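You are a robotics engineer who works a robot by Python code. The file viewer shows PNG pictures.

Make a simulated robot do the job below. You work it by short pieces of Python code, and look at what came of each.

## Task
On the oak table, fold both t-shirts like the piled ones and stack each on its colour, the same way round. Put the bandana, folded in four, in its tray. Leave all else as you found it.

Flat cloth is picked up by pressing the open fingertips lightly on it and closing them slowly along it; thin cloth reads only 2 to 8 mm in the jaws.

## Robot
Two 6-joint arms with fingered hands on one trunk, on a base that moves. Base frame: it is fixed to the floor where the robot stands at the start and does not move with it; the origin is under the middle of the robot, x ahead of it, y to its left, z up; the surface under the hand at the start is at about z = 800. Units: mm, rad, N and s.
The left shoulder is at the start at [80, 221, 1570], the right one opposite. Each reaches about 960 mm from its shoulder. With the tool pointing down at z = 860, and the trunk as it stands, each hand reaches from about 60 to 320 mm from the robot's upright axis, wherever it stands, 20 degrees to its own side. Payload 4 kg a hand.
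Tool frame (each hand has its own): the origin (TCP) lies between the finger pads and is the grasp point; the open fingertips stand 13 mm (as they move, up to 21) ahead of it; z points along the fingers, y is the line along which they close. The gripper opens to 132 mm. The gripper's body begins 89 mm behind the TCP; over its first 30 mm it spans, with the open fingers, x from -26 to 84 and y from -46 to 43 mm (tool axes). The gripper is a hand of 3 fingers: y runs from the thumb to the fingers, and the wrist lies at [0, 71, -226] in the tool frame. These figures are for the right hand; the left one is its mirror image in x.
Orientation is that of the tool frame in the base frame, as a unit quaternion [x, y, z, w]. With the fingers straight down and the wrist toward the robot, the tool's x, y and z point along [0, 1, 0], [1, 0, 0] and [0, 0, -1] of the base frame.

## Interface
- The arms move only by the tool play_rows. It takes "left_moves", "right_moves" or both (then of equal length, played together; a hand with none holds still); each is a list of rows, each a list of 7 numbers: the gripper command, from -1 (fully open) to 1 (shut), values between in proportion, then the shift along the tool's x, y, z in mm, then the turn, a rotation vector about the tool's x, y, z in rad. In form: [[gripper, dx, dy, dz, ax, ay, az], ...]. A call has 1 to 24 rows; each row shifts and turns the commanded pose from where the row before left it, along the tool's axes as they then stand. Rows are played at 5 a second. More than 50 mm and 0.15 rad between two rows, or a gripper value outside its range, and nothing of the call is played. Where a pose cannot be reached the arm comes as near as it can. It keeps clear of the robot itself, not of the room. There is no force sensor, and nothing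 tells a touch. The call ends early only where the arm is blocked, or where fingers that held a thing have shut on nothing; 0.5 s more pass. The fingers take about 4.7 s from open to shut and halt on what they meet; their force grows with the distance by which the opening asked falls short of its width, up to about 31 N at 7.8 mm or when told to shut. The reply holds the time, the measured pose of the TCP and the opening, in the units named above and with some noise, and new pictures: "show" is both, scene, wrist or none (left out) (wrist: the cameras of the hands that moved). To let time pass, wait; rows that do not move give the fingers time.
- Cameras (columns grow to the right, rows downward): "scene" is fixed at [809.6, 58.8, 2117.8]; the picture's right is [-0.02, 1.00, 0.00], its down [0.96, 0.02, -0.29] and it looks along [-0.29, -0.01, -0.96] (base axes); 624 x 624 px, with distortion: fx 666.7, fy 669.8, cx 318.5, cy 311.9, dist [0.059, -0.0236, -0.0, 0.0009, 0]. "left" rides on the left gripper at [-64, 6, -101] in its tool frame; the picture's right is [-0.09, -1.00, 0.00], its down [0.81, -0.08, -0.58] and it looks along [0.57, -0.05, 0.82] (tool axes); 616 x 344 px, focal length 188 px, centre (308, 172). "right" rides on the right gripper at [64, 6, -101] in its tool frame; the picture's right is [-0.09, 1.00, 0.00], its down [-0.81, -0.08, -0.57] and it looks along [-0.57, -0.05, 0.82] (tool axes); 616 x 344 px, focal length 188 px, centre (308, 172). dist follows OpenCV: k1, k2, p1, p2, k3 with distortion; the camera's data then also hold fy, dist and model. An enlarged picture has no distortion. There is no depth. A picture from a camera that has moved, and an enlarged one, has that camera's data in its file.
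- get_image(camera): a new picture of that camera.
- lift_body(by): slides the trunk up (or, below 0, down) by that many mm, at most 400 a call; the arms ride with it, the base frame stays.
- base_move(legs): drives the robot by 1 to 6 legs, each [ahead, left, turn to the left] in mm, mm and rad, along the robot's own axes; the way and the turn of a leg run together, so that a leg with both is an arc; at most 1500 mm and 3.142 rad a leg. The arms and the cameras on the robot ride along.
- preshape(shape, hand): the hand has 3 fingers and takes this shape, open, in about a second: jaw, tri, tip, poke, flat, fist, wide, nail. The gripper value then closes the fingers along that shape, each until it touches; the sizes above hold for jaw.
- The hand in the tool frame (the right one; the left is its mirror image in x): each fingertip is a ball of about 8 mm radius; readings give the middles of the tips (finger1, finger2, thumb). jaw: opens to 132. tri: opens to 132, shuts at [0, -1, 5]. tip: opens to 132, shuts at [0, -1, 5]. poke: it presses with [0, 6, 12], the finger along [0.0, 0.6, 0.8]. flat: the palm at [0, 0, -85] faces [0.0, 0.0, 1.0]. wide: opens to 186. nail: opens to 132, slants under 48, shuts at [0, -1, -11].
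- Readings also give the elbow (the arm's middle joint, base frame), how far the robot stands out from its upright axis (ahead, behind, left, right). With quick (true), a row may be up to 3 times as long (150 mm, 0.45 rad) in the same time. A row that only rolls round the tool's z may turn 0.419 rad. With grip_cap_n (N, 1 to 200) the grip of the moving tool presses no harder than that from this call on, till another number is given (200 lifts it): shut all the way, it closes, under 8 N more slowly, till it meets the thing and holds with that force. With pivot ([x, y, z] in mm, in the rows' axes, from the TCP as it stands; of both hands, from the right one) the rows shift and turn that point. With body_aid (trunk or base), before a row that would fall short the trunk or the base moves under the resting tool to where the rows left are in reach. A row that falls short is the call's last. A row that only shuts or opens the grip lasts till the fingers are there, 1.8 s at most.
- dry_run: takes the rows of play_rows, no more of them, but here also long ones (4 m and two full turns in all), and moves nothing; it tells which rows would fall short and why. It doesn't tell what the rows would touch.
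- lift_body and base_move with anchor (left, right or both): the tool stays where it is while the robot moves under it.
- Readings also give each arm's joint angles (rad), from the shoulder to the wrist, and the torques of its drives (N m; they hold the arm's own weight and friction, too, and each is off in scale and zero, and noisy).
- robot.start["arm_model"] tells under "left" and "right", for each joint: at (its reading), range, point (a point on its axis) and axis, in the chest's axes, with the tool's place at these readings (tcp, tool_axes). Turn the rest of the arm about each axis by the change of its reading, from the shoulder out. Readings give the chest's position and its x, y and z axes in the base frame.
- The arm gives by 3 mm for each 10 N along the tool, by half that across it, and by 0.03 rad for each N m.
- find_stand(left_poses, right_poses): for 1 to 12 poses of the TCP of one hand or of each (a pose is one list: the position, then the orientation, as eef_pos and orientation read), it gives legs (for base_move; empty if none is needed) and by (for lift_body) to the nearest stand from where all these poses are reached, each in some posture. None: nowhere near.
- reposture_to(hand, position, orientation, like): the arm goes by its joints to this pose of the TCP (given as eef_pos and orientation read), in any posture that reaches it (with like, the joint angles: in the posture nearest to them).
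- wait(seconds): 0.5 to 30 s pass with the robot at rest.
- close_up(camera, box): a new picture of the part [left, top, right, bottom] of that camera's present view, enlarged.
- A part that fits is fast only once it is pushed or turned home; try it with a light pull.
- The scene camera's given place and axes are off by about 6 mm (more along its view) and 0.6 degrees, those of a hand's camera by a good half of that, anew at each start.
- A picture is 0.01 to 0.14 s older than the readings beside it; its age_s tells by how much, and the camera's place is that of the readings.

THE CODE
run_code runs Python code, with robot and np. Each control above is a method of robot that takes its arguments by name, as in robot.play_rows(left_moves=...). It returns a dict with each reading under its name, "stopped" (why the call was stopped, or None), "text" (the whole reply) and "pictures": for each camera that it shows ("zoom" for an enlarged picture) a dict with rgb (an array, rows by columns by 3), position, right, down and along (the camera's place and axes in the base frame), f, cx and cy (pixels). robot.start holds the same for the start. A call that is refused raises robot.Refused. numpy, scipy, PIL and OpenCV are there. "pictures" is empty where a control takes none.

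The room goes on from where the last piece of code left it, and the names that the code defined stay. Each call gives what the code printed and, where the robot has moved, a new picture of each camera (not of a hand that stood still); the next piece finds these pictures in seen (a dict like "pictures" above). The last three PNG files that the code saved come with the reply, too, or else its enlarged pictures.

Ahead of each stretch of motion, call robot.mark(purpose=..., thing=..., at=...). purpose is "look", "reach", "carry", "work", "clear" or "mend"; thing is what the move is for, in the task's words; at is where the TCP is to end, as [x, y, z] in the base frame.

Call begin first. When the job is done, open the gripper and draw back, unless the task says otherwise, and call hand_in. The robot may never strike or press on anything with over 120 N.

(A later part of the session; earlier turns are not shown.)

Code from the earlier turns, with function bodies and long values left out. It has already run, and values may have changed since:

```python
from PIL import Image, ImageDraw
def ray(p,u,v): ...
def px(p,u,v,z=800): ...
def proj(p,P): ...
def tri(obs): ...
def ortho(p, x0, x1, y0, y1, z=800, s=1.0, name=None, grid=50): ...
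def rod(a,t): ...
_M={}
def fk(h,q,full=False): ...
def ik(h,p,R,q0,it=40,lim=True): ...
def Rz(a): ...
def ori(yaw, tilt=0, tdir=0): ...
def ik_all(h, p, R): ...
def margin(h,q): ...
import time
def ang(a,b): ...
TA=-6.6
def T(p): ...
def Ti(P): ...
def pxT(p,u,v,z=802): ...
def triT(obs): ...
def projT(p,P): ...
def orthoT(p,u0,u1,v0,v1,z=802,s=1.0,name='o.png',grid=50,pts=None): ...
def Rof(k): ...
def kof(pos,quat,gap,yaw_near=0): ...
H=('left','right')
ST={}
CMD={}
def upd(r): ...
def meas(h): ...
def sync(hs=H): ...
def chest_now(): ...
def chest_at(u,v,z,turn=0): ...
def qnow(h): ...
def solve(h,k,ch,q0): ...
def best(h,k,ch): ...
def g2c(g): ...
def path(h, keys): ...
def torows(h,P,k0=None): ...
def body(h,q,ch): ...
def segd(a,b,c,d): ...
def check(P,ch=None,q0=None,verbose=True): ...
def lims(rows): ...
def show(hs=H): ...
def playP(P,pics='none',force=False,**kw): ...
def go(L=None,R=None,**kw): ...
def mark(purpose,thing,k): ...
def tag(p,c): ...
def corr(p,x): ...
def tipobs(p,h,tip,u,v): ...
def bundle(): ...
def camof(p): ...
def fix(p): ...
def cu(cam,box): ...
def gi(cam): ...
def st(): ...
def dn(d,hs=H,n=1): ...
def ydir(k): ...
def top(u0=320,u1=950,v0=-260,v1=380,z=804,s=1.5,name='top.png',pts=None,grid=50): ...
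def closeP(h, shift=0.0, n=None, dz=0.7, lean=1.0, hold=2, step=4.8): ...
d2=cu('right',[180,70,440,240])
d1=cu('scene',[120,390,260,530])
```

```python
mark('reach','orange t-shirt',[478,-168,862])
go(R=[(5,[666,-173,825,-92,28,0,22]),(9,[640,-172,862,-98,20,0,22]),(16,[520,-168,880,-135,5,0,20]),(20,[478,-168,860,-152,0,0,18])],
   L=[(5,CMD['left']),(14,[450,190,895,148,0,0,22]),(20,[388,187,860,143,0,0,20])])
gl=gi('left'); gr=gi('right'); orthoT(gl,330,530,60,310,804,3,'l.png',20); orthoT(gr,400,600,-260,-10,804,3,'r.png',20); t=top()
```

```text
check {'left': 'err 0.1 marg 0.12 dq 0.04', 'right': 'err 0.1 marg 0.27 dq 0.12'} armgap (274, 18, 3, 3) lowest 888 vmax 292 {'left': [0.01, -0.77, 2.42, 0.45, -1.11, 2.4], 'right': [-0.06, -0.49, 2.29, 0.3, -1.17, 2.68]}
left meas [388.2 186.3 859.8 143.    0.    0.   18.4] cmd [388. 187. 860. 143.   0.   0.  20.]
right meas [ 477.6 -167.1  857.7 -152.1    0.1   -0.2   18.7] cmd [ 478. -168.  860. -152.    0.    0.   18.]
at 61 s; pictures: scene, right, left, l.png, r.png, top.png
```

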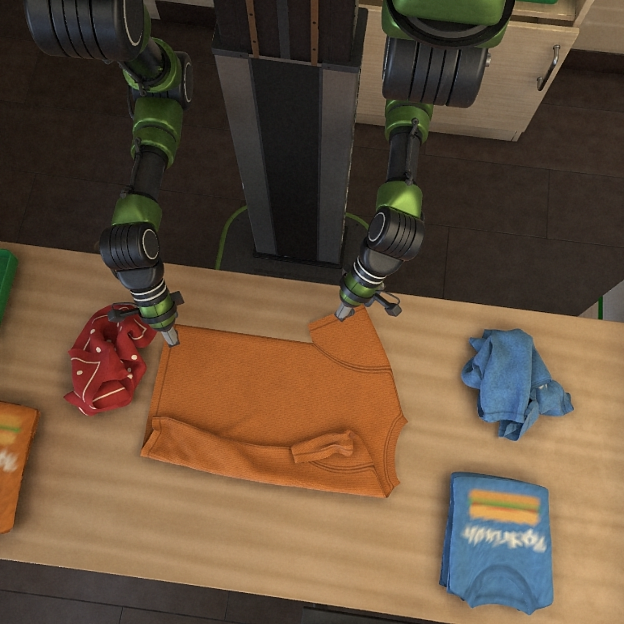

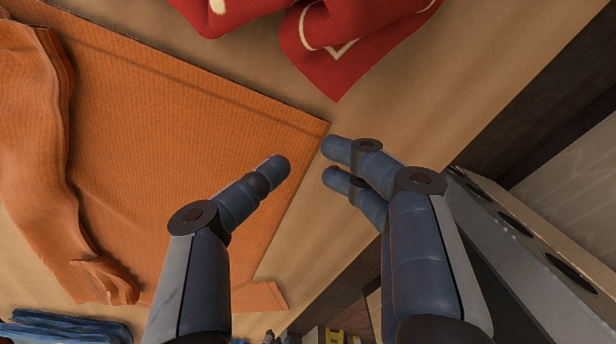

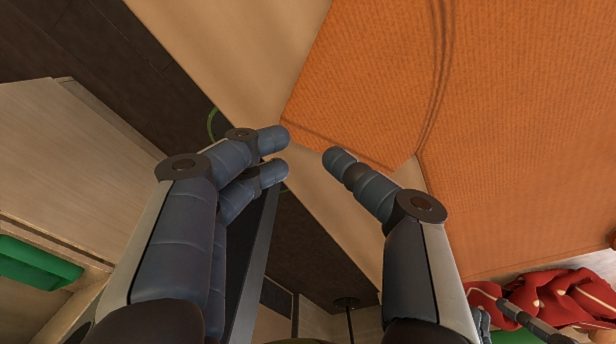

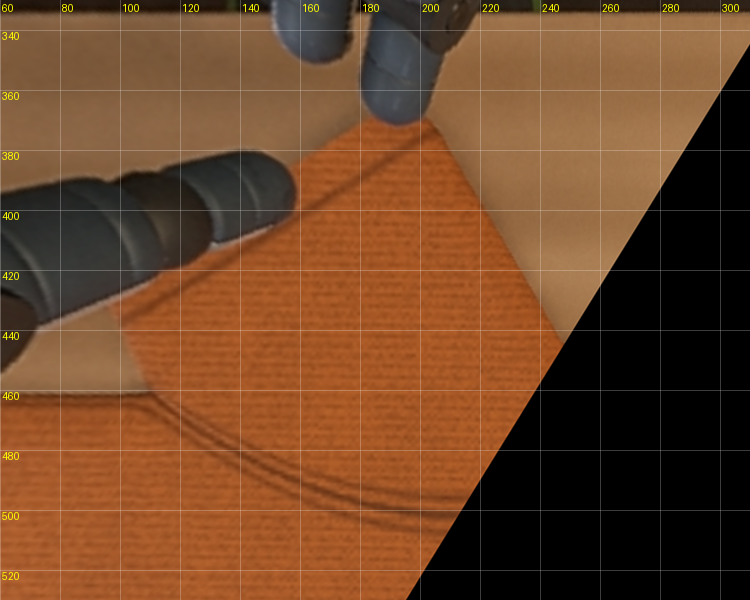

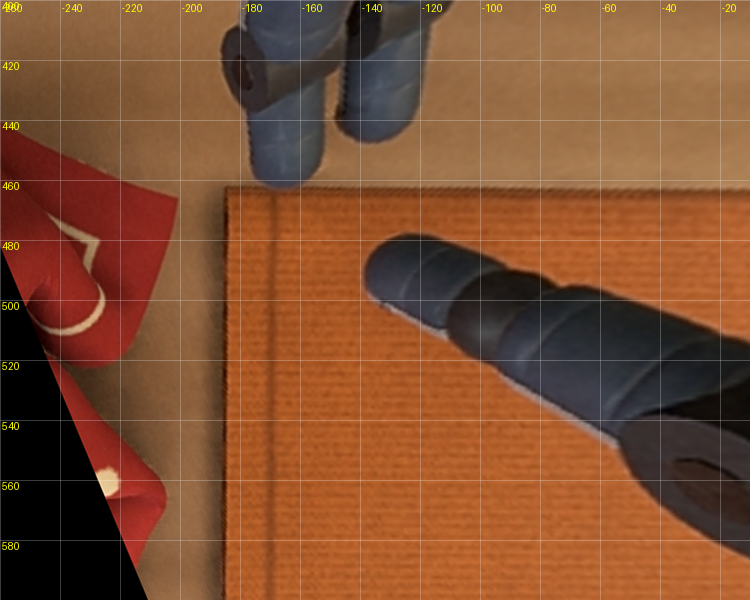

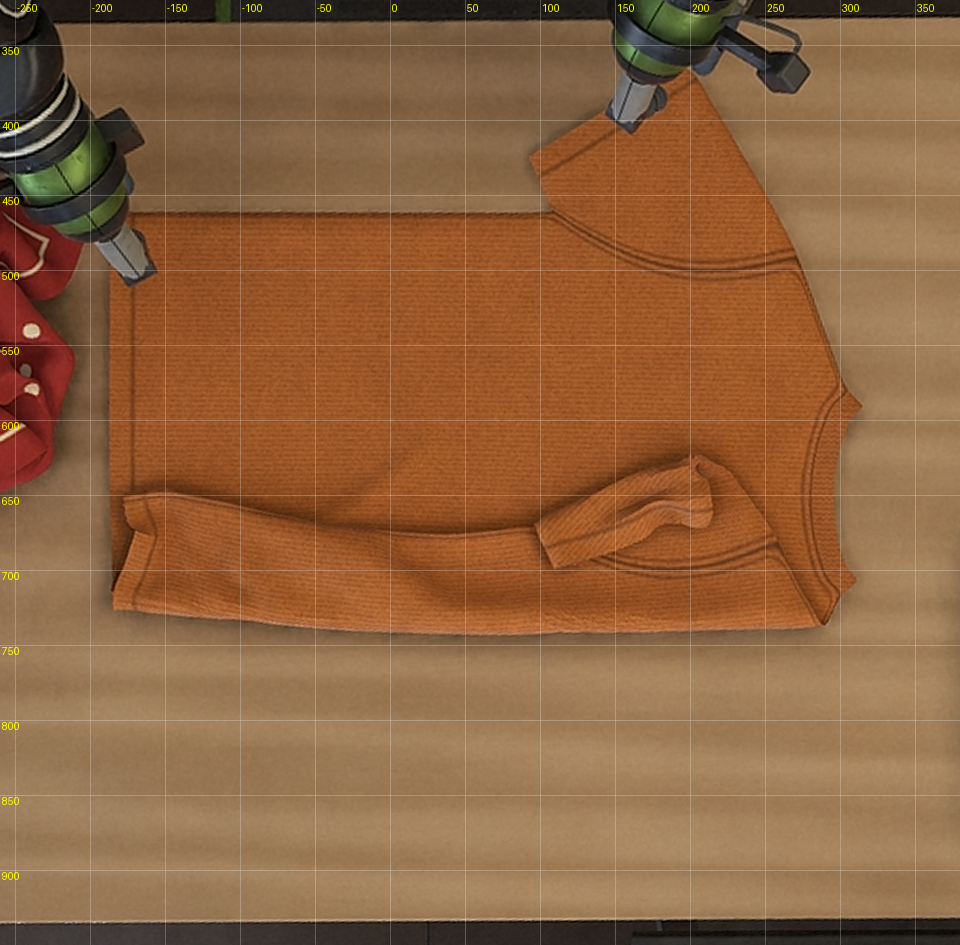

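```python
def lean(k,a):
    k=np.array(k,float); k[4:6]+=a*ydir(k)[:2]; return k
kl=lean([388,186,814.2,143,0,0,20],1.5); kr=lean([472.5,-163,815.2,-159,0,0,18],1.0)
up=lambda k,d:np.array(k,float)+[0,0,d,0,0,0,0]
mark('reach','orange t-shirt',kr)
go(L=[(4,up(kl,9)),(6,kl)],R=[(4,up(kr,9)),(6,kr)]); st()
playP({h:closeP(h,-14,n=4,dz=0,lean=0,hold=3) for h in H}); st()
d1=cu('left',[220,100,400,220]); d2=cu('right',[220,100,400,220])
```

```text
check {'left': 'err 0.1 marg 0.18 dq 0.04', 'right': 'err 0.1 marg 0.13 dq 0.06'} armgap (264, 3, 3, 3) lowest 893 vmax 291 {'left': [-0.03, -0.74, 2.28, 0.43, -1.01, 2.4], 'right': [-0.14, -0.51, 2.17, 0.17, -1.01, 2.87]}
left meas [388.6 185.3 816.1 143.   -0.7   0.7  19.7] cmd [388.  186.  814.2 143.   -1.2   0.9  20. ]
right meas [ 473.5 -162.2  815.9 -159.2   -0.3   -0.2   19. ] cmd [ 472.5 -163.   815.2 -159.    -0.9   -0.4   18. ]
  left dz 1.9 z 816.1 gap 19.7 [[-12.1, 18.1, 5.7], [12.3, 18.1, 5.6], [-0.3, -18.5, 2.9]] [0.25, -6.57, -0.49, 4.92, -0.14, 0.12, -0.08]
  right dz 0.7 z 815.9 gap 19.0 [[12.0, 17.6, 5.6], [-11.6, 17.0, 4.5], [-0.2, -18.0, 4.2]] [-3.02, -4.91, -1.94, 6.97, 0.08, -0.73, 0.0]
check {'left': 'err 0.1 marg 0.29 dq 0.04', 'right': 'err 0.0 marg 0.12 dq 0.03'} armgap (252, 6, 3, 3) lowest 893 vmax 304 {'left': [-0.09, -0.7, 2.26, 0.39, -1.01, 2.48], 'right': [-0.15, -0.46, 2.15, 0.16, -1.02, 2.89]}
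left meas [399.3 177.1 813.7 143.1  -1.    0.8   6.5] cmd [399.2 177.6 814.2 143.   -1.2   0.9   0. ]
right meas [ 485.7 -157.3  813.2 -159.2   -0.7   -0.3    8.8] cmd [ 485.6 -158.   815.2 -159.    -0.9   -0.4    0. ]
  left dz -0.5 z 813.7 gap 6.5 [[-11.9, 6.4, 2.3], [12.3, 5.5, 3.0], [-0.1, -2.4, -1.6]] [-0.22, -5.09, -0.37, 6.66, 0.15, 0.26, 0.05]
  right dz -2.0 z 813.2 gap 8.8 [[12.7, 6.1, 1.8], [-11.9, 5.0, 1.7], [0.6, -3.9, -1.1]] [-2.99, -1.68, -2.2, 9.16, 0.32, -0.02, 0.07]
at 65 s; pictures: scene, right, left, 099_zoom.png, 100_zoom.png
```

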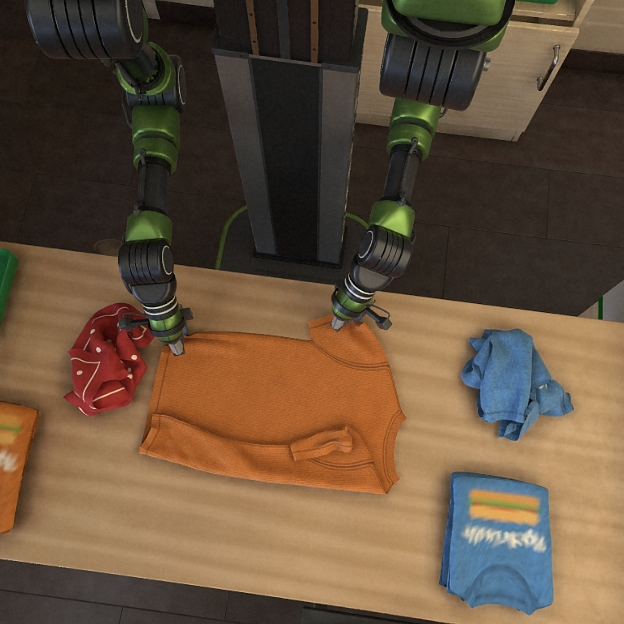

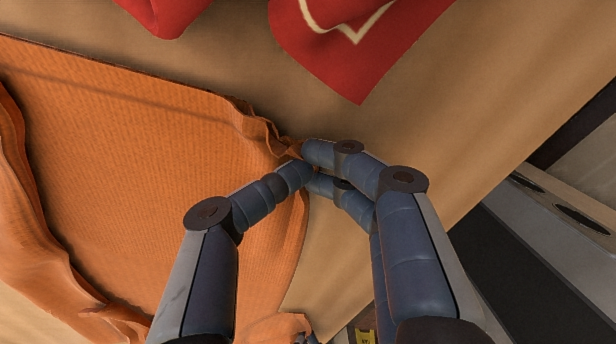

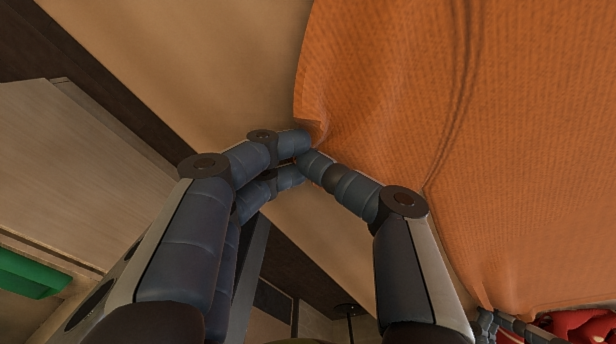

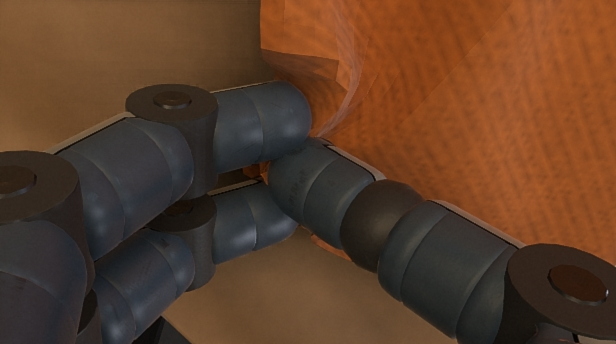

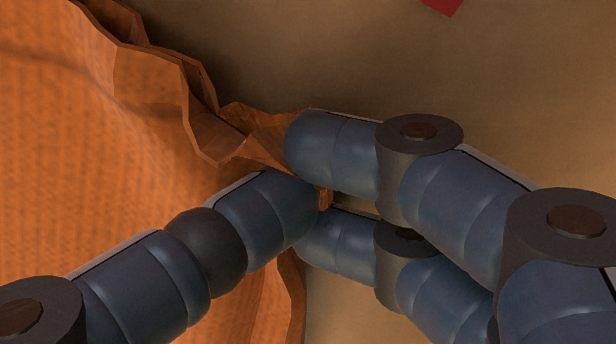

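```python
t=top()
```

```text
at 65 s; pictures: top.png
```

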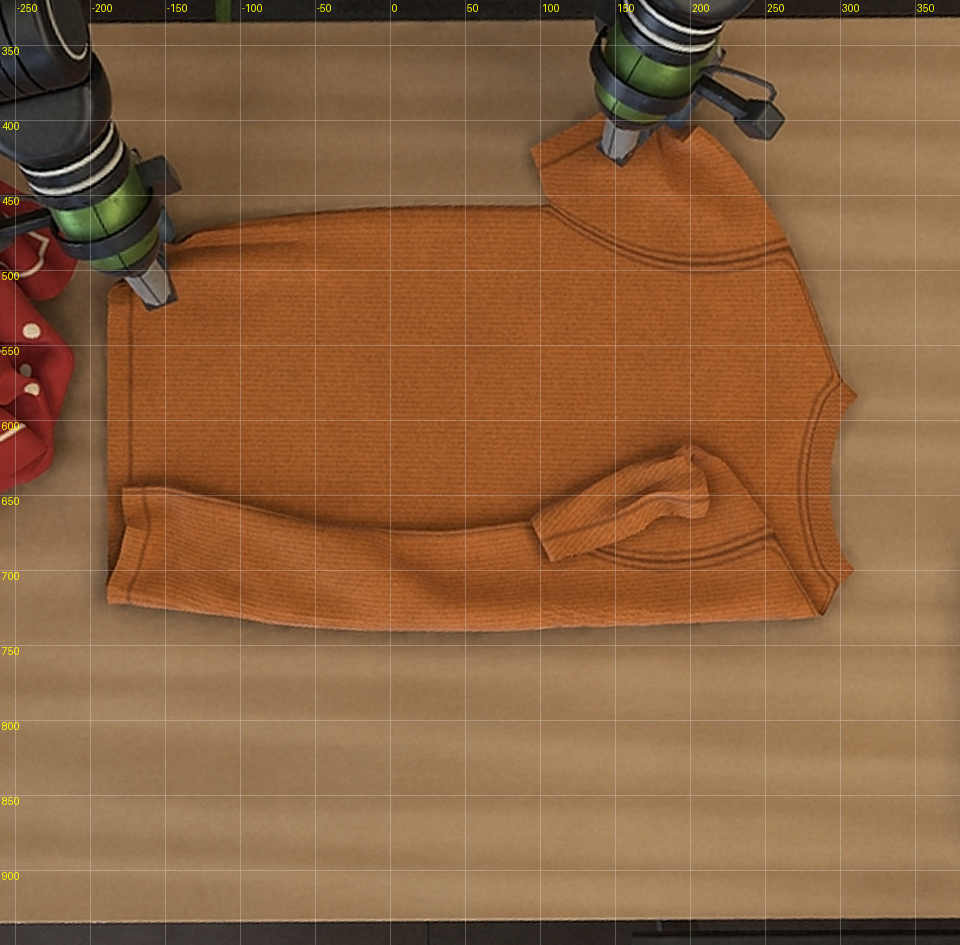

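```python
mark('work','orange t-shirt',[687,177,842])
go(L=[(3,[412,177,858,143,0,0,0]),(6,[455,177,908,145,-3,0,0]),(10,[545,177,935,147,-10,0,0]),(14,[630,177,908,150,-18,0,0]),(17,[672,177,868,150,-23,0,0]),(19,[687,177,843,150,-25,0,0])],
   R=[(3,[492,-158,836,-158,0,0,0]),(6,[510,-159,855,-156,-4,0,0]),(10,[540,-160,861,-154,-12,0,0]),(14,[568,-160,850,-153,-21,0,0]),(17,[584,-160,835,-152,-27,0,0]),(19,[591,-160,825,-152,-30,0,0])]); st()
t=top()
```

```text
check {'left': 'err 0.0 marg 0.13 dq 0.11', 'right': 'err 0.1 marg 0.12 dq 0.07'} armgap (253, 8, 3, 3) lowest 882 vmax 302 {'left': [-0.03, 0.35, 1.38, 0.32, -1.54, 2.75], 'right': [-0.05, 0.14, 1.61, 0.3, -1.62, 2.82]}
left meas [686.7 176.6 841.5 150.  -24.9   0.1   6.1] cmd [687. 177. 843. 150. -25.   0.   0.]
right meas [ 591.9 -159.6  822.7 -152.2  -29.7   -0.1    7.8] cmd [ 591. -160.  825. -152.  -30.    0.    0.]
  left dz -1.5 z 841.5 gap 6.1 [[-12.0, 5.3, 2.4], [12.3, 5.5, 3.0], [-0.1, -2.4, -1.6]] [0.06, 14.37, -0.37, 6.87, 0.22, -0.05, 0.1]
  right dz -2.3 z 822.7 gap 7.8 [[12.7, 6.1, 1.8], [-11.9, 5.0, 1.7], [0.8, -2.9, -0.8]] [-3.0, 11.02, -2.11, 8.98, 0.27, -0.55, 0.1]
at 71 s; pictures: scene, right, left, top.png
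```

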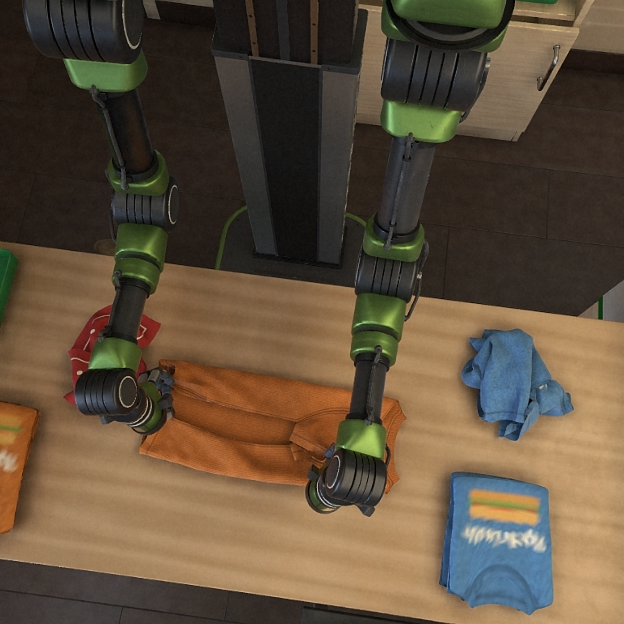

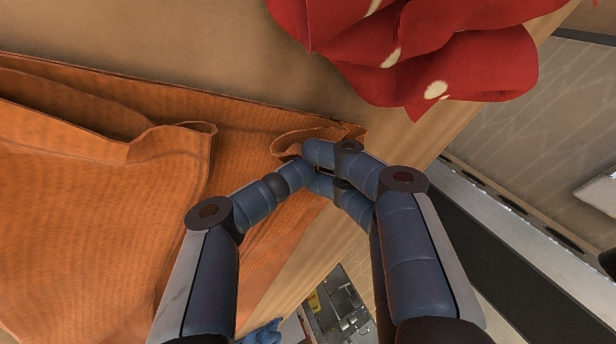

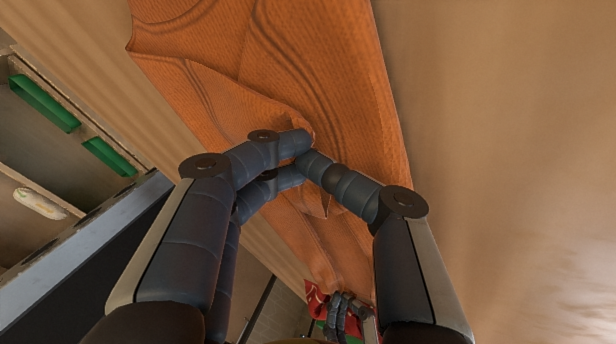

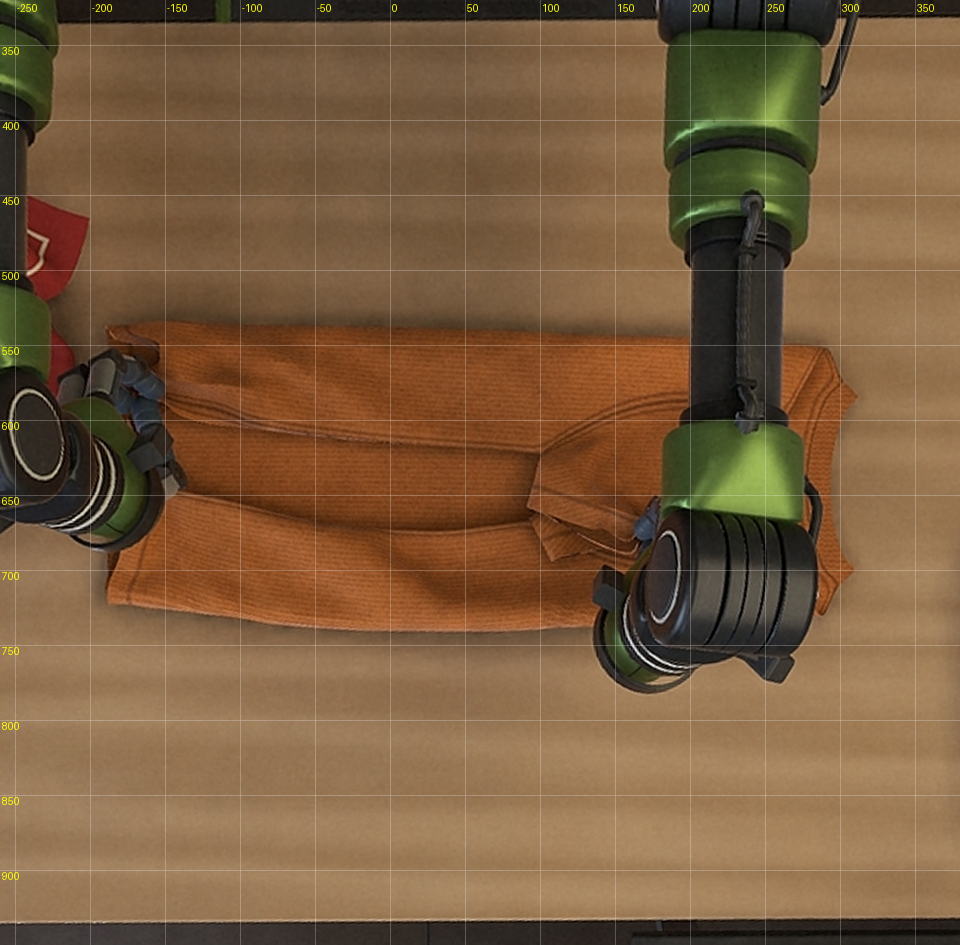

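```python
mark('clear','orange t-shirt',[720,215,905])
go(L=[(2,[689,177,842,150,-25,0,0]),(6,[696,177,845,150,-22,0,22]),(9,[718,180,858,148,-12,0,22]),(14,[722,225,905,130,0,0,22])],
   R=[(2,[598,-162,823,-152,-30,0,0]),(6,[606,-163,829,-152,-24,0,22]),(9,[632,-162,836,-150,-10,0,22]),(14,[630,-130,895,-130,0,0,22])])
t=top()
d1=cu('right',[130,0,490,200]); Image.fromarray(d1['rgb']).save('z1.png')
```

```text
check {'left': 'err 0.1 marg 0.25 dq 0.10', 'right': 'err 0.1 marg 0.19 dq 0.08'} armgap (257, 0, 3, 3) lowest 880 vmax 341 {'left': [0.12, 0.24, 1.71, 0.56, -1.53, 2.26], 'right': [-0.08, 0.0, 1.98, 0.48, -1.47, 2.42]}
left meas [722.2 224.6 903.8 130.   -0.2   0.1  20.4] cmd [722. 225. 905. 130.  -0.   0.  22.]
right meas [ 630.6 -129.2  893.2 -130.3    0.2   -0.1   22.8] cmd [ 630. -130.  895. -130.    0.    0.   22.]
at 75 s; pictures: scene, right, left, top.png, z1.png
```

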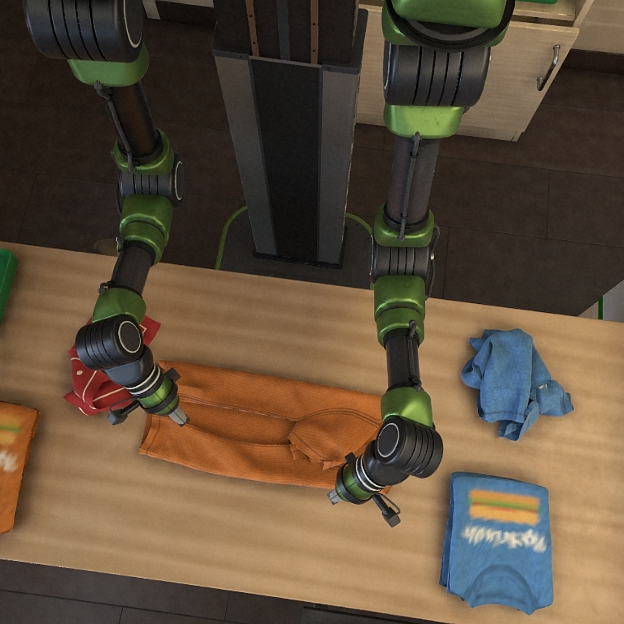

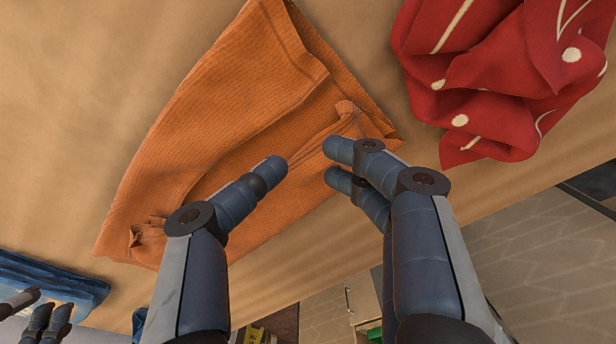

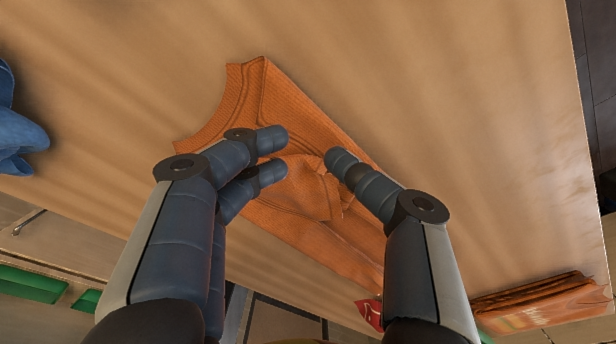

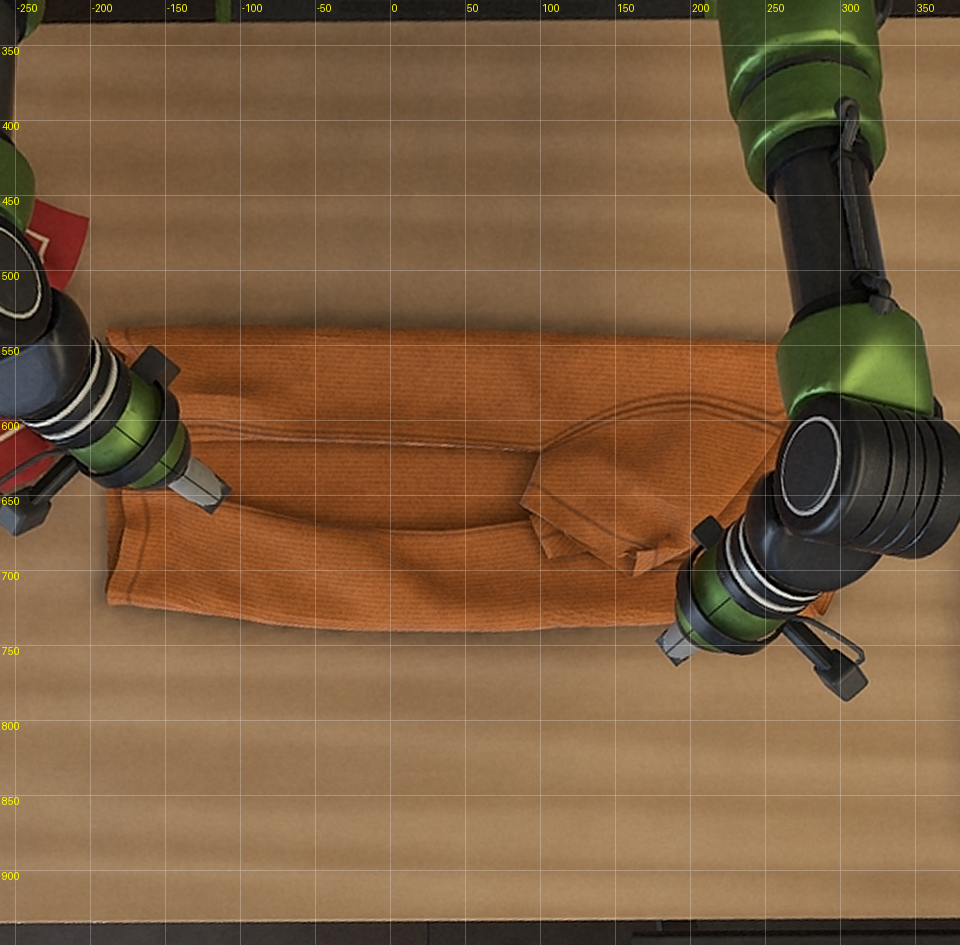

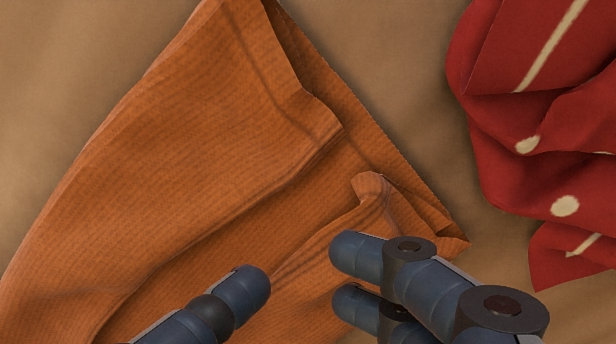

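```python
def _ang(a,u,v):
    u=u-a*(a@u); v=v-a*(a@v); return np.arctan2(a@np.cross(u,v),u@v)
def wrap(x): return (x+np.pi)%(2*np.pi)-np.pi
for h in H:
    m=_M[h]; m['w']=m['R'].T@(m['pt'][4]-m['tcp']); s=m['pt'][1]; a0=m['ax'][0]
    m['l1']=np.linalg.norm(m['pt'][2]-s); m['l2']=np.linalg.norm(m['pt'][4]-m['pt'][2])
    m['e0']=_ang(m['ax'][2],m['pt'][2]-s,m['pt'][4]-m['pt'][2])
def aik(h,p,R,br=-1):
    m=_M[h]; s=m['pt'][1]; w=p+R@m['w']-s; d=np.linalg.norm(w); l1,l2=m['l1'],m['l2']
    c=(d*d-l1*l1-l2*l2)/(2*l1*l2)
    if abs(c)>0.999: return None
    d3=np.arccos(c)*np.sign(m['e0'])-m['e0']; ax=m['ax']
    R3=rod(ax[2],d3); w1=m['pt'][2]-s+R3@(m['pt'][4]-m['pt'][2])
    d0=_ang(ax[0],m['pt'][4]-s,w); Ra=rod(ax[0],d0); d1=_ang(ax[1],w1,Ra.T@w)
    Rw=(Ra@rod(ax[1],d1)@R3).T@R@m['R'].T; a,b,c_=ax[3],ax[4],ax[5]
    t=Rw@c_; e=_ang(b,a,c_); g=np.arccos(np.clip(a@t,-1,1))
    d5=g*np.sign(e)*(1 if br<0 else -1)-e
    d4=_ang(a,rod(b,d5)@c_,t); Rr=(rod(a,d4)@rod(b,d5)).T@Rw; d6=_ang(c_,b,Rr@b)
    q=m['at']+[d0,d1,d3,d4,d5,d6]; q[[3,5]]=wrap(q[[3,5]]); return q
for h in H:
    q=qnow(h); p,R=fk(h,q); print(np.round(q,2).tolist(),np.round(aik(h,p,R),2).tolist(),np.round(aik(h,p,R,1),2).tolist())
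_s=np.linspace(0,1,8)[:,None]
def cloud(h,q,ch):
    B=body(h,q,ch); return np.vstack([a+(b-a)*_s for a,b,r in B]),np.repeat([r for a,b,r in B],8)
def evalseq(KL,KR,ch,det=False):
    c,Rc=ch; mg=9; gap=1e9; prev={}; info=[]
    for kl,kr in zip(KL,KR):
        qs={}
        for h,k in (('left',kl),('right',kr)):
            if k is None: continue
            p=Rc.T@(T(k)-c); R=Rc.T@Rof(k); q=aik(h,p,R)
            if q is None:
                d=np.linalg.norm(p+R@_M[h]['w']-_M[h]['pt'][1]); mg=min(mg,-0.5-(d-720)/200); continue
            r=_M[h]['rng']; mm=np.minimum(q-r[:,0],r[:,1]-q); mm[2]=min(mm[2],(q[2]-0.35)*0.6); mg=min(mg,mm.min(),abs(q[4])-0.15)
            if h in prev and np.abs(q-prev[h]).max()>2.5: mg=min(mg,-0.3)
            prev[h]=q; qs[h]=q
        if len(qs)==2:
            (A,ra),(B,rb)=cloud('left',qs['left'],ch),cloud('right',qs['right'],ch)
            g=(np.linalg.norm(A[:,None]-B[None],axis=2)-ra[:,None]-rb[None]).min(); gap=min(gap,g); info.append((np.round(qs['left'],2).tolist(),np.round(qs['right'],2).tolist(),round(g)))
    return (mg,gap,info) if det else (mg,gap)
from scipy.optimize import differential_evolution as DE
def half(yl,yr,ln,far='left'):
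    uL,uR=(716,566) if far=='left' else (566,716)
    W=[(278,815,0),(190,960,0.2),(52,1020,0.5),(-100,950,0.8),(-175,835,1),(-175,818,0)]
    return [[uL,v,z,yl,0,ln*f,0] for v,z,f in W],[[uR,v,z,yr,0,ln*f,0] for v,z,f in W]
t0=time.time()
for far in ('left','right'):
  for ln in (20,35):
    def cost(x):
        mg,gap=evalseq(*half(x[4],x[5],ln,far),chest_at(x[0],x[1],x[2],x[3]))
        return -min(mg,gap/150,0.3)+1e-4*(abs(x[4]-90)+abs(x[5]+90))+2e-5*np.hypot(x[0]-140,x[1]-10)
    s=DE(cost,[(100,220),(-250,300),(1300,1550),(-50,40),(60,130),(-130,-60)],popsize=7,maxiter=22,seed=1,polish=False,tol=1e-3)
    print(far,ln,s.x,evalseq(*half(s.x[4],s.x[5],ln,far),chest_at(*s.x[:4])),time.time()-t0)
```

```text
[0.12, 0.23, 1.73, 0.56, -1.53, 2.26] [0.12, 0.23, 1.73, 0.56, -1.53, 2.26] [0.12, 0.23, 1.73, -2.58, 1.53, -0.88]
[-0.09, -0.01, 1.99, 0.47, -1.46, 2.43] [-0.09, -0.01, 1.99, 0.47, -1.46, 2.43] [-0.09, -0.01, 1.99, -2.67, 1.46, -0.71]
left 20 [ 196.1  256.9 1432.7  -47.3   93.1 -121.1] (np.float64(0.1303628212872087), np.float64(20.59885100086123)) 9.068814754486084
left 35 [ 211.9  180.5 1428.3  -41.5   89.   -99.2] (np.float64(0.0011031467159154928), np.float64(-2.143529741428779)) 16.996898889541626
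right 20 [ 208.6 -167.4 1413.9   34.7  119.3  -96. ] (np.float64(0.07768813390791163), np.float64(11.83968678358437)) 24.41324496269226
right 35 [ 173.4 -217.8 1365.5   37.8  126.9 -111. ] (np.float64(0.018130986218142908), np.float64(5.874483553397326)) 32.828752517700195
at 75 s; pictures: none, as the robot has not moved
```

```python
def mk(W,uL,uR,yl,yr): return [[uL,v,z,yl,0,l,0] for v,z,l in W],[[uR,v,z,yr,0,l,0] for v,z,l in W]
def half2(x,det=False,ln=35):
    u,v,cz,hd,yl,yr,dv=x
    a=evalseq(*mk([(278,815,0),(235,900,3),(12-dv,1000,10)],716,566,yl,yr),chest_at(u,v,cz,hd),det)
    b=evalseq(*mk([(12,1000,10),(-90,915,25),(-175,835,ln)],716,566,yl,yr),chest_at(u,v+dv,cz,hd),det)
    return a,b
t0=time.time()
def cost(x):
    a,b=half2(x); return -min(a[0],b[0],a[1]/150,b[1]/150,0.3)+2e-4*(abs(x[4]-90)+abs(x[5]+90))+2e-5*np.hypot(x[0]-140,x[1]-10)
s=DE(cost,[(120,220),(50,350),(1300,1550),(-40,10),(70,115),(-115,-70),(-165,-150)],popsize=8,maxiter=35,seed=1,polish=False,tol=1e-3)
print(s.x,time.time()-t0)
for o in half2(s.x,True): print(o)
```

```text
[ 212.2  223.2 1482.2  -36.4   89.5 -115.  -155.6] 13.75485897064209
(np.float64(0.21730737529337785), np.float64(31.82471665495953), [([0.62, -0.18, 1.67, 0.7, -1.51, 1.52], [-1.14, 0.2, 1.24, 0.5, -0.91, 2.31], 32), ([0.45, -0.18, 1.93, 0.63, -1.61, 1.82], [-1.03, 0.11, 1.6, 0.53, -1.17, 2.34], 32), ([0.17, -0.03, 2.1, 0.48, -1.79, 2.2], [-0.81, 0.08, 1.9, 0.71, -1.47, 2.32], 32)])
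(np.float64(0.21730737529337807), np.float64(31.71120924663741), [([0.17, -0.03, 2.1, 0.48, -1.79, 2.2], [-0.81, 0.08, 1.9, 0.71, -1.47, 2.32], 32), ([-0.16, 0.17, 1.6, 0.18, -1.58, 2.38], [-0.42, 0.05, 1.58, 1.1, -1.51, 1.87], 32), ([-0.33, 0.5, 0.85, 0.06, -1.28, 2.51], [-0.17, 0.24, 1.01, 1.23, -1.64, 1.47], 32)])
at 75 s; pictures: none, as the robot has not moved
```

```python
def cloud(h,q,ch):
    B=body(h,q,ch)[:4]; return np.vstack([a+(b-a)*_s for a,b,r in B]),np.repeat([r for a,b,r in B],8)
def carry(stB,stC,yl,yr,det=False,tl=15):
    a=evalseq([[720,-160,816,yl,0,0,0],[720,-100,950,yl,0,0,0],[720,40,1080,yl,0,0,0]],[[556,-160,816,yr,0,0,0],[556,-100,950,yr,0,0,0],[556,40,1080,yr,0,0,0]],chest_at(*stB),det)
    b=evalseq([[680,-398,1090,yl+90,0,0,0],[780,-398,970,yl+90,tl/2,0,0],[870,-398,870,yl+90,tl,0,0]],[[680,-562,1090,yr+90,0,0,0],[780,-562,970,yr+90,tl/2,0,0],[870,-562,870,yr+90,tl,0,0]],chest_at(*stC),det)
    return a,b
t0=time.time()
def cost(x):
    a,b=half2(np.r_[x[:4],92,-95,-160]); c,d=carry([x[0],x[1]-160,x[2],x[3]],[x[4],x[5],x[2],x[6]],x[7],x[8])
    return -min(min(o[0],o[1]/200) for o in (a,b,c,d))
s=DE(cost,[(150,220),(120,300),(1350,1550),(-40,0),(120,220),(-480,-330),(-10,30),(10,70),(-180,-130)],popsize=6,maxiter=45,seed=2,polish=False,tol=1e-3)
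x=s.x; print(x,s.fun,time.time()-t0)
for o in half2(np.r_[x[:4],92,-95,-160],True)+carry([x[0],x[1]-160,x[2],x[3]],[x[4],x[5],x[2],x[6]],x[7],x[8],True): print(o)
```

```text
[ 211.3  190.6 1533.7  -30.4  175.7 -357.9    1.8   69.9 -179.4] 0.06344981764319568 32.24503993988037
(np.float64(0.33856946630788337), np.float64(36.4829880684573), [([0.56, -0.11, 1.44, 0.71, -1.39, 1.42], [-1.1, 0.32, 0.91, 0.71, -0.9, 1.87], 36), ([0.39, -0.15, 1.75, 0.64, -1.49, 1.73], [-0.99, 0.16, 1.39, 0.68, -1.19, 1.98], 45), ([0.13, -0.06, 1.97, 0.47, -1.65, 2.11], [-0.79, 0.07, 1.75, 0.81, -1.48, 2.0], 41)])
(np.float64(0.09593518563030705), np.float64(40.53995222037588), [([0.13, -0.06, 1.97, 0.47, -1.65, 2.11], [-0.79, 0.07, 1.75, 0.81, -1.48, 2.0], 41), ([-0.22, 0.16, 1.47, 0.18, -1.43, 2.34], [-0.41, 0.05, 1.42, 1.13, -1.58, 1.5], 58), ([-0.39, 0.6, 0.51, 0.04, -1.03, 2.5], [-0.14, 0.3, 0.73, 1.17, -1.71, 1.01], 58)])
(np.float64(-0.06344981764319568), np.float64(10.800436547690538), [([-0.13, 0.25, 1.02, 0.74, -1.14, 1.6], [-0.66, -0.11, 1.45, -0.13, -0.65, -2.95], 72), ([-0.01, 0.08, 1.64, 0.68, -1.56, 1.81], [-0.84, -0.13, 1.87, -0.22, -1.07, -2.8], 72), ([0.33, 0.03, 2.09, 0.81, -2.07, 1.85], [-1.18, 0.12, 1.98, -0.39, -1.51, -2.6], 11)])
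(np.float64(-0.054655284630809486), np.float64(71.82117574985338), [([-0.61, 0.22, 1.87, -0.15, -1.41, -2.94], [0.16, 0.19, 1.92, 0.81, -2.06, 1.84], 72), ([-0.53, 0.31, 1.36, -0.19, -0.87, -2.95], [0.14, 0.3, 1.4, 0.71, -1.65, 1.48], 72), ([-0.48, 0.73, 0.31, -0.99, -0.17, -2.17], [0.13, 0.62, 0.58, 0.8, -1.17, 1.05], 72)])
at 75 s; pictures: none, as the robot has not moved
```

```python
f2=lambda o:'(%.2f,%d)'%(o[0],o[1])
for cz in (1420,1460,1500):
  for hd in (-20,-30):
    for u,v in ((200,190),(215,215)):
        a,b=half2([u,v,cz,hd,92,-95,-160])
        c=[evalseq([[722,-160,816,yl,0,0,0]],[[556,-160,816,yr,0,0,0]],chest_at(u,v-160,cz,hd)) for yl,yr in ((30,-150),(45,-140))]
        print(cz,hd,u,v,f2(a),f2(b),[f2(o) for o in c])
for cz in (1420,1460,1500):
  for u,v,hd in ((200,-400,0),(215,-430,0),(200,-430,10),(200,-380,-10)):
    print(cz,u,v,hd,[f2(evalseq([[680,-398,1090,yl+90,30,0,0],[870,-398,870,yl+90,10,0,0]],[[680,-562,1090,yr+90,30,0,0],[870,-562,870,yr+90,10,0,0]],chest_at(u,v,cz,hd))) for yl,yr in ((30,-150),(45,-140))])
```

```text
1420 -20 200 190 (0.09,21) (0.09,21) ['(0.25,74)', '(0.38,74)']
1420 -20 215 215 (0.11,30) (0.05,30) ['(0.29,74)', '(0.42,74)']
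1420 -30 200 190 (0.05,14) (0.05,15) ['(0.18,74)', '(0.32,74)']
1420 -30 215 215 (0.08,23) (0.08,24) ['(0.22,74)', '(0.37,74)']
1460 -20 200 190 (0.19,28) (0.16,28) ['(0.28,74)', '(0.36,74)']
1460 -20 215 215 (0.22,36) (0.08,36) ['(0.27,74)', '(0.34,74)']
1460 -30 200 190 (0.16,22) (0.16,22) ['(0.29,74)', '(0.42,74)']
1460 -30 215 215 (0.19,31) (0.14,31) ['(0.33,74)', '(0.46,74)']
1500 -20 200 190 (0.29,36) (-0.55,36) ['(0.10,74)', '(0.21,74)']
1500 -20 215 215 (0.32,45) (-0.59,45) ['(0.06,74)', '(0.19,74)']
1500 -30 200 190 (0.26,30) (0.23,30) ['(0.31,74)', '(0.38,74)']
1500 -30 215 215 (0.29,40) (0.16,40) ['(0.30,74)', '(0.36,74)']
1420 200 -400 0 ['(-0.20,71)', '(-0.31,71)']
1420 215 -430 0 ['(-0.17,71)', '(-0.28,71)']
1420 200 -430 10 ['(-0.20,71)', '(-0.32,71)']
1420 200 -380 -10 ['(-0.19,71)', '(-0.30,71)']
1460 200 -400 0 ['(-0.10,71)', '(-0.21,71)']
1460 215 -430 0 ['(-0.06,71)', '(-0.17,71)']
1460 200 -430 10 ['(-0.09,71)', '(-0.20,71)']
1460 200 -380 -10 ['(-0.51,71)', '(-0.55,71)']
1500 200 -400 0 ['(0.00,71)', '(-0.10,71)']
1500 215 -430 0 ['(0.05,71)', '(-0.06,71)']
1500 200 -430 10 ['(0.02,71)', '(-0.09,71)']
1500 200 -380 -10 ['(-0.61,71)', '(-0.65,71)']
at 75 s; pictures: none, as the robot has not moved
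```

```python
def base_now():
    x,y,th=ST['robot x, y, heading']; p=Ti([x,y,0]); return p[0],p[1],np.degrees(th)-TA
def leg(u,v,hd):
    u0,v0,h0=base_now(); t=np.radians(hd-h0); d=Rz(-h0-(hd-h0)/2)@np.array([u-u0,v-v0,0])
    s=1 if abs(t)<1e-6 else (t/2)/np.sin(t/2); return [float(d[0]*s),float(d[1]*s),float(t)]
def drive(u,v,hd,**kw):
    h0=base_now()[2]; r=upd(robot.base_move(legs=[leg(u,v,hd)],**kw))
    if not kw.get('anchor'):
        for h in H: CMD[h][3]+=hd-h0
    sync(); print('base',np.round(base_now(),1),r['stopped']); show(); return r
def trunk(z,**kw):
    r=upd(robot.lift_body(by=float(z-ST['chest position'][2]),**kw)); sync(); print('chest',ST['chest position'],r['stopped']); return r
mark('reach','orange t-shirt',[717,281,865])
trunk(1490); drive(208,205,-28)
LK=[(8,[760,230,935,96,0,0,20]),(14,[717,281,868,92,0,0,20])]; RK=[(8,[560,130,935,-120,0,0,20]),(14,[564,281,868,-95,0,0,20])]
LK=[(10,[750,250,930,96,0,0,20]),(18,[717,281,868,92,0,0,20])]; RK=[(10,[560,150,930,-118,0,0,20]),(18,[564,281,868,-95,0,0,20])]
P={'left':path('left',LK),'right':path('right',RK)}; check(P); print(lims(torows('right',P['right'])))
print(robot.dry_run(left_moves=torows('left',P['left']),right_moves=torows('right',P['right']))['text'])
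t=top(480,800,-220,360,806,2)
```

```text
chest [144.4, -8.4, 1487.3] None
base [209.2 205.2 -27. ] None
left meas [ 823.3  138.  1001.   103.1   -0.1    0.1   20.4] cmd [ 823.3  138.  1001.   103.1   -0.1    0.1   22. ]
right meas [ 581.8 -136.5  990.9 -157.1    0.    -0.2   22.8] cmd [ 581.8 -136.5  990.9 -157.1    0.    -0.2   22. ]
check {'left': 'err 0.0 marg 0.40 dq 0.04', 'right': 'err 0.0 marg 0.55 dq 0.08'} armgap (21, 17, 3, 4) lowest 947 vmax 423 {'left': [0.43, -0.12, 1.75, 0.69, -1.57, 1.67], 'right': [-1.03, 0.18, 1.4, 0.59, -1.19, 2.1]}
(np.float64(35.478230817954675), np.float64(0.07744342309087789))
every row is in reach
left fingertips at the last pose, as now bent (base frame): [[757.0, 214.0, 862.0], [733.0, 216.0, 863.0], [742.0, 176.0, 863.0]]
right fingertips at the last pose, as now bent (base frame): [[599.0, 193.0, 863.0], [576.0, 198.0, 863.0], [596.0, 234.0, 864.0]]
at 79 s; pictures: scene, right, left, top.png
```

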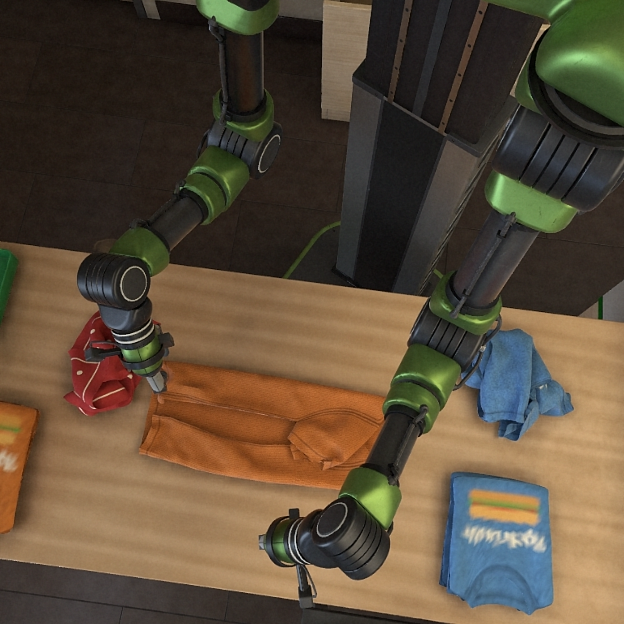

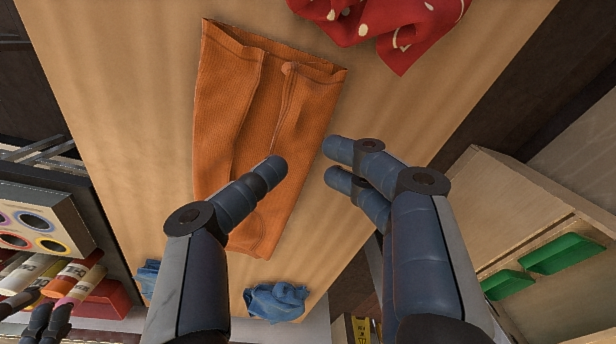

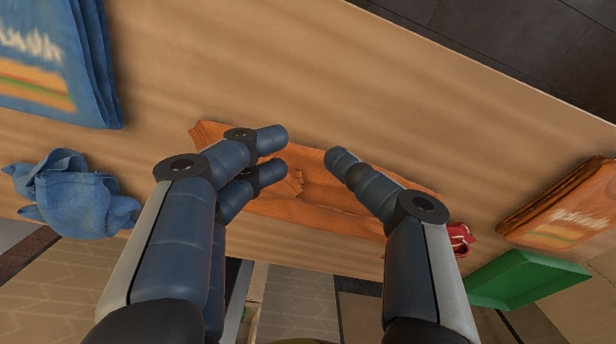

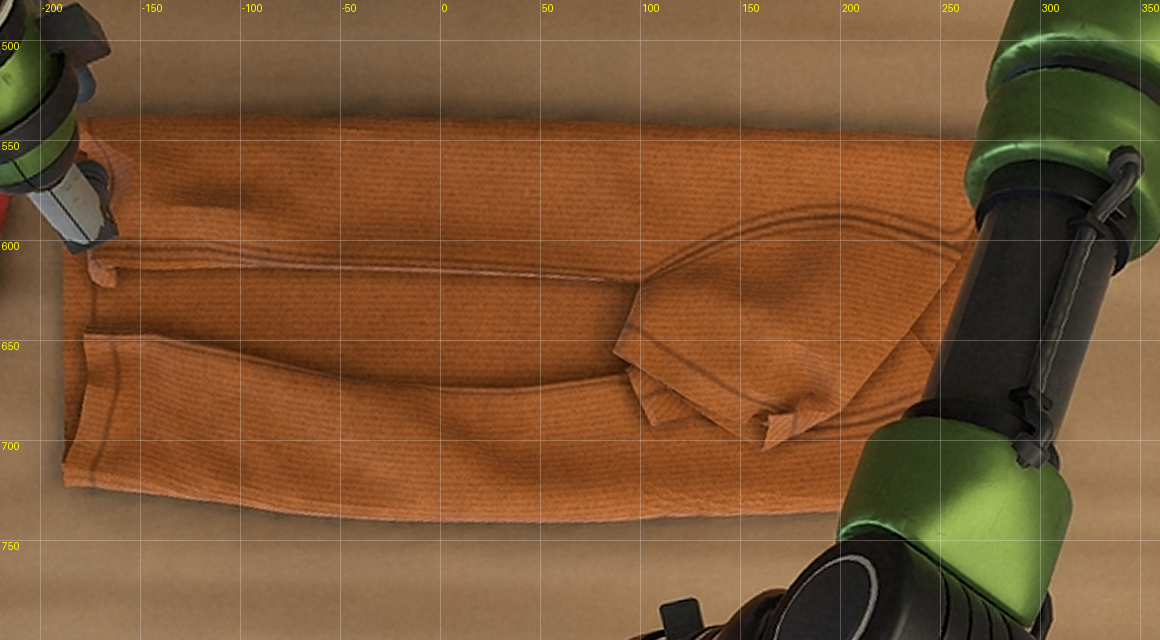

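```python
BL1=cu('left',[0,135,170,250])
go(L=LK,R=RK)
gl=gi('left'); gr=gi('right'); orthoT(gl,600,780,180,380,807,3.5,'l.png',20); orthoT(gr,480,660,180,380,807,3.5,'r.png',20)
```

```text
check {'left': 'err 0.0 marg 0.40 dq 0.04', 'right': 'err 0.0 marg 0.55 dq 0.08'} armgap (21, 17, 3, 4) lowest 947 vmax 423 {'left': [0.43, -0.12, 1.75, 0.69, -1.57, 1.67], 'right': [-1.03, 0.18, 1.4, 0.59, -1.19, 2.1]}
left meas [716.9 280.9 868.2  92.   -0.2  -0.1  18.7] cmd [717. 281. 868.  92.   0.   0.  20.]
right meas [563.3 280.9 867.9 -95.    0.1  -0.3  21.4] cmd [564. 281. 868. -95.   0.   0.  20.]
at 83 s; pictures: scene, right, left, l.png, r.png
```

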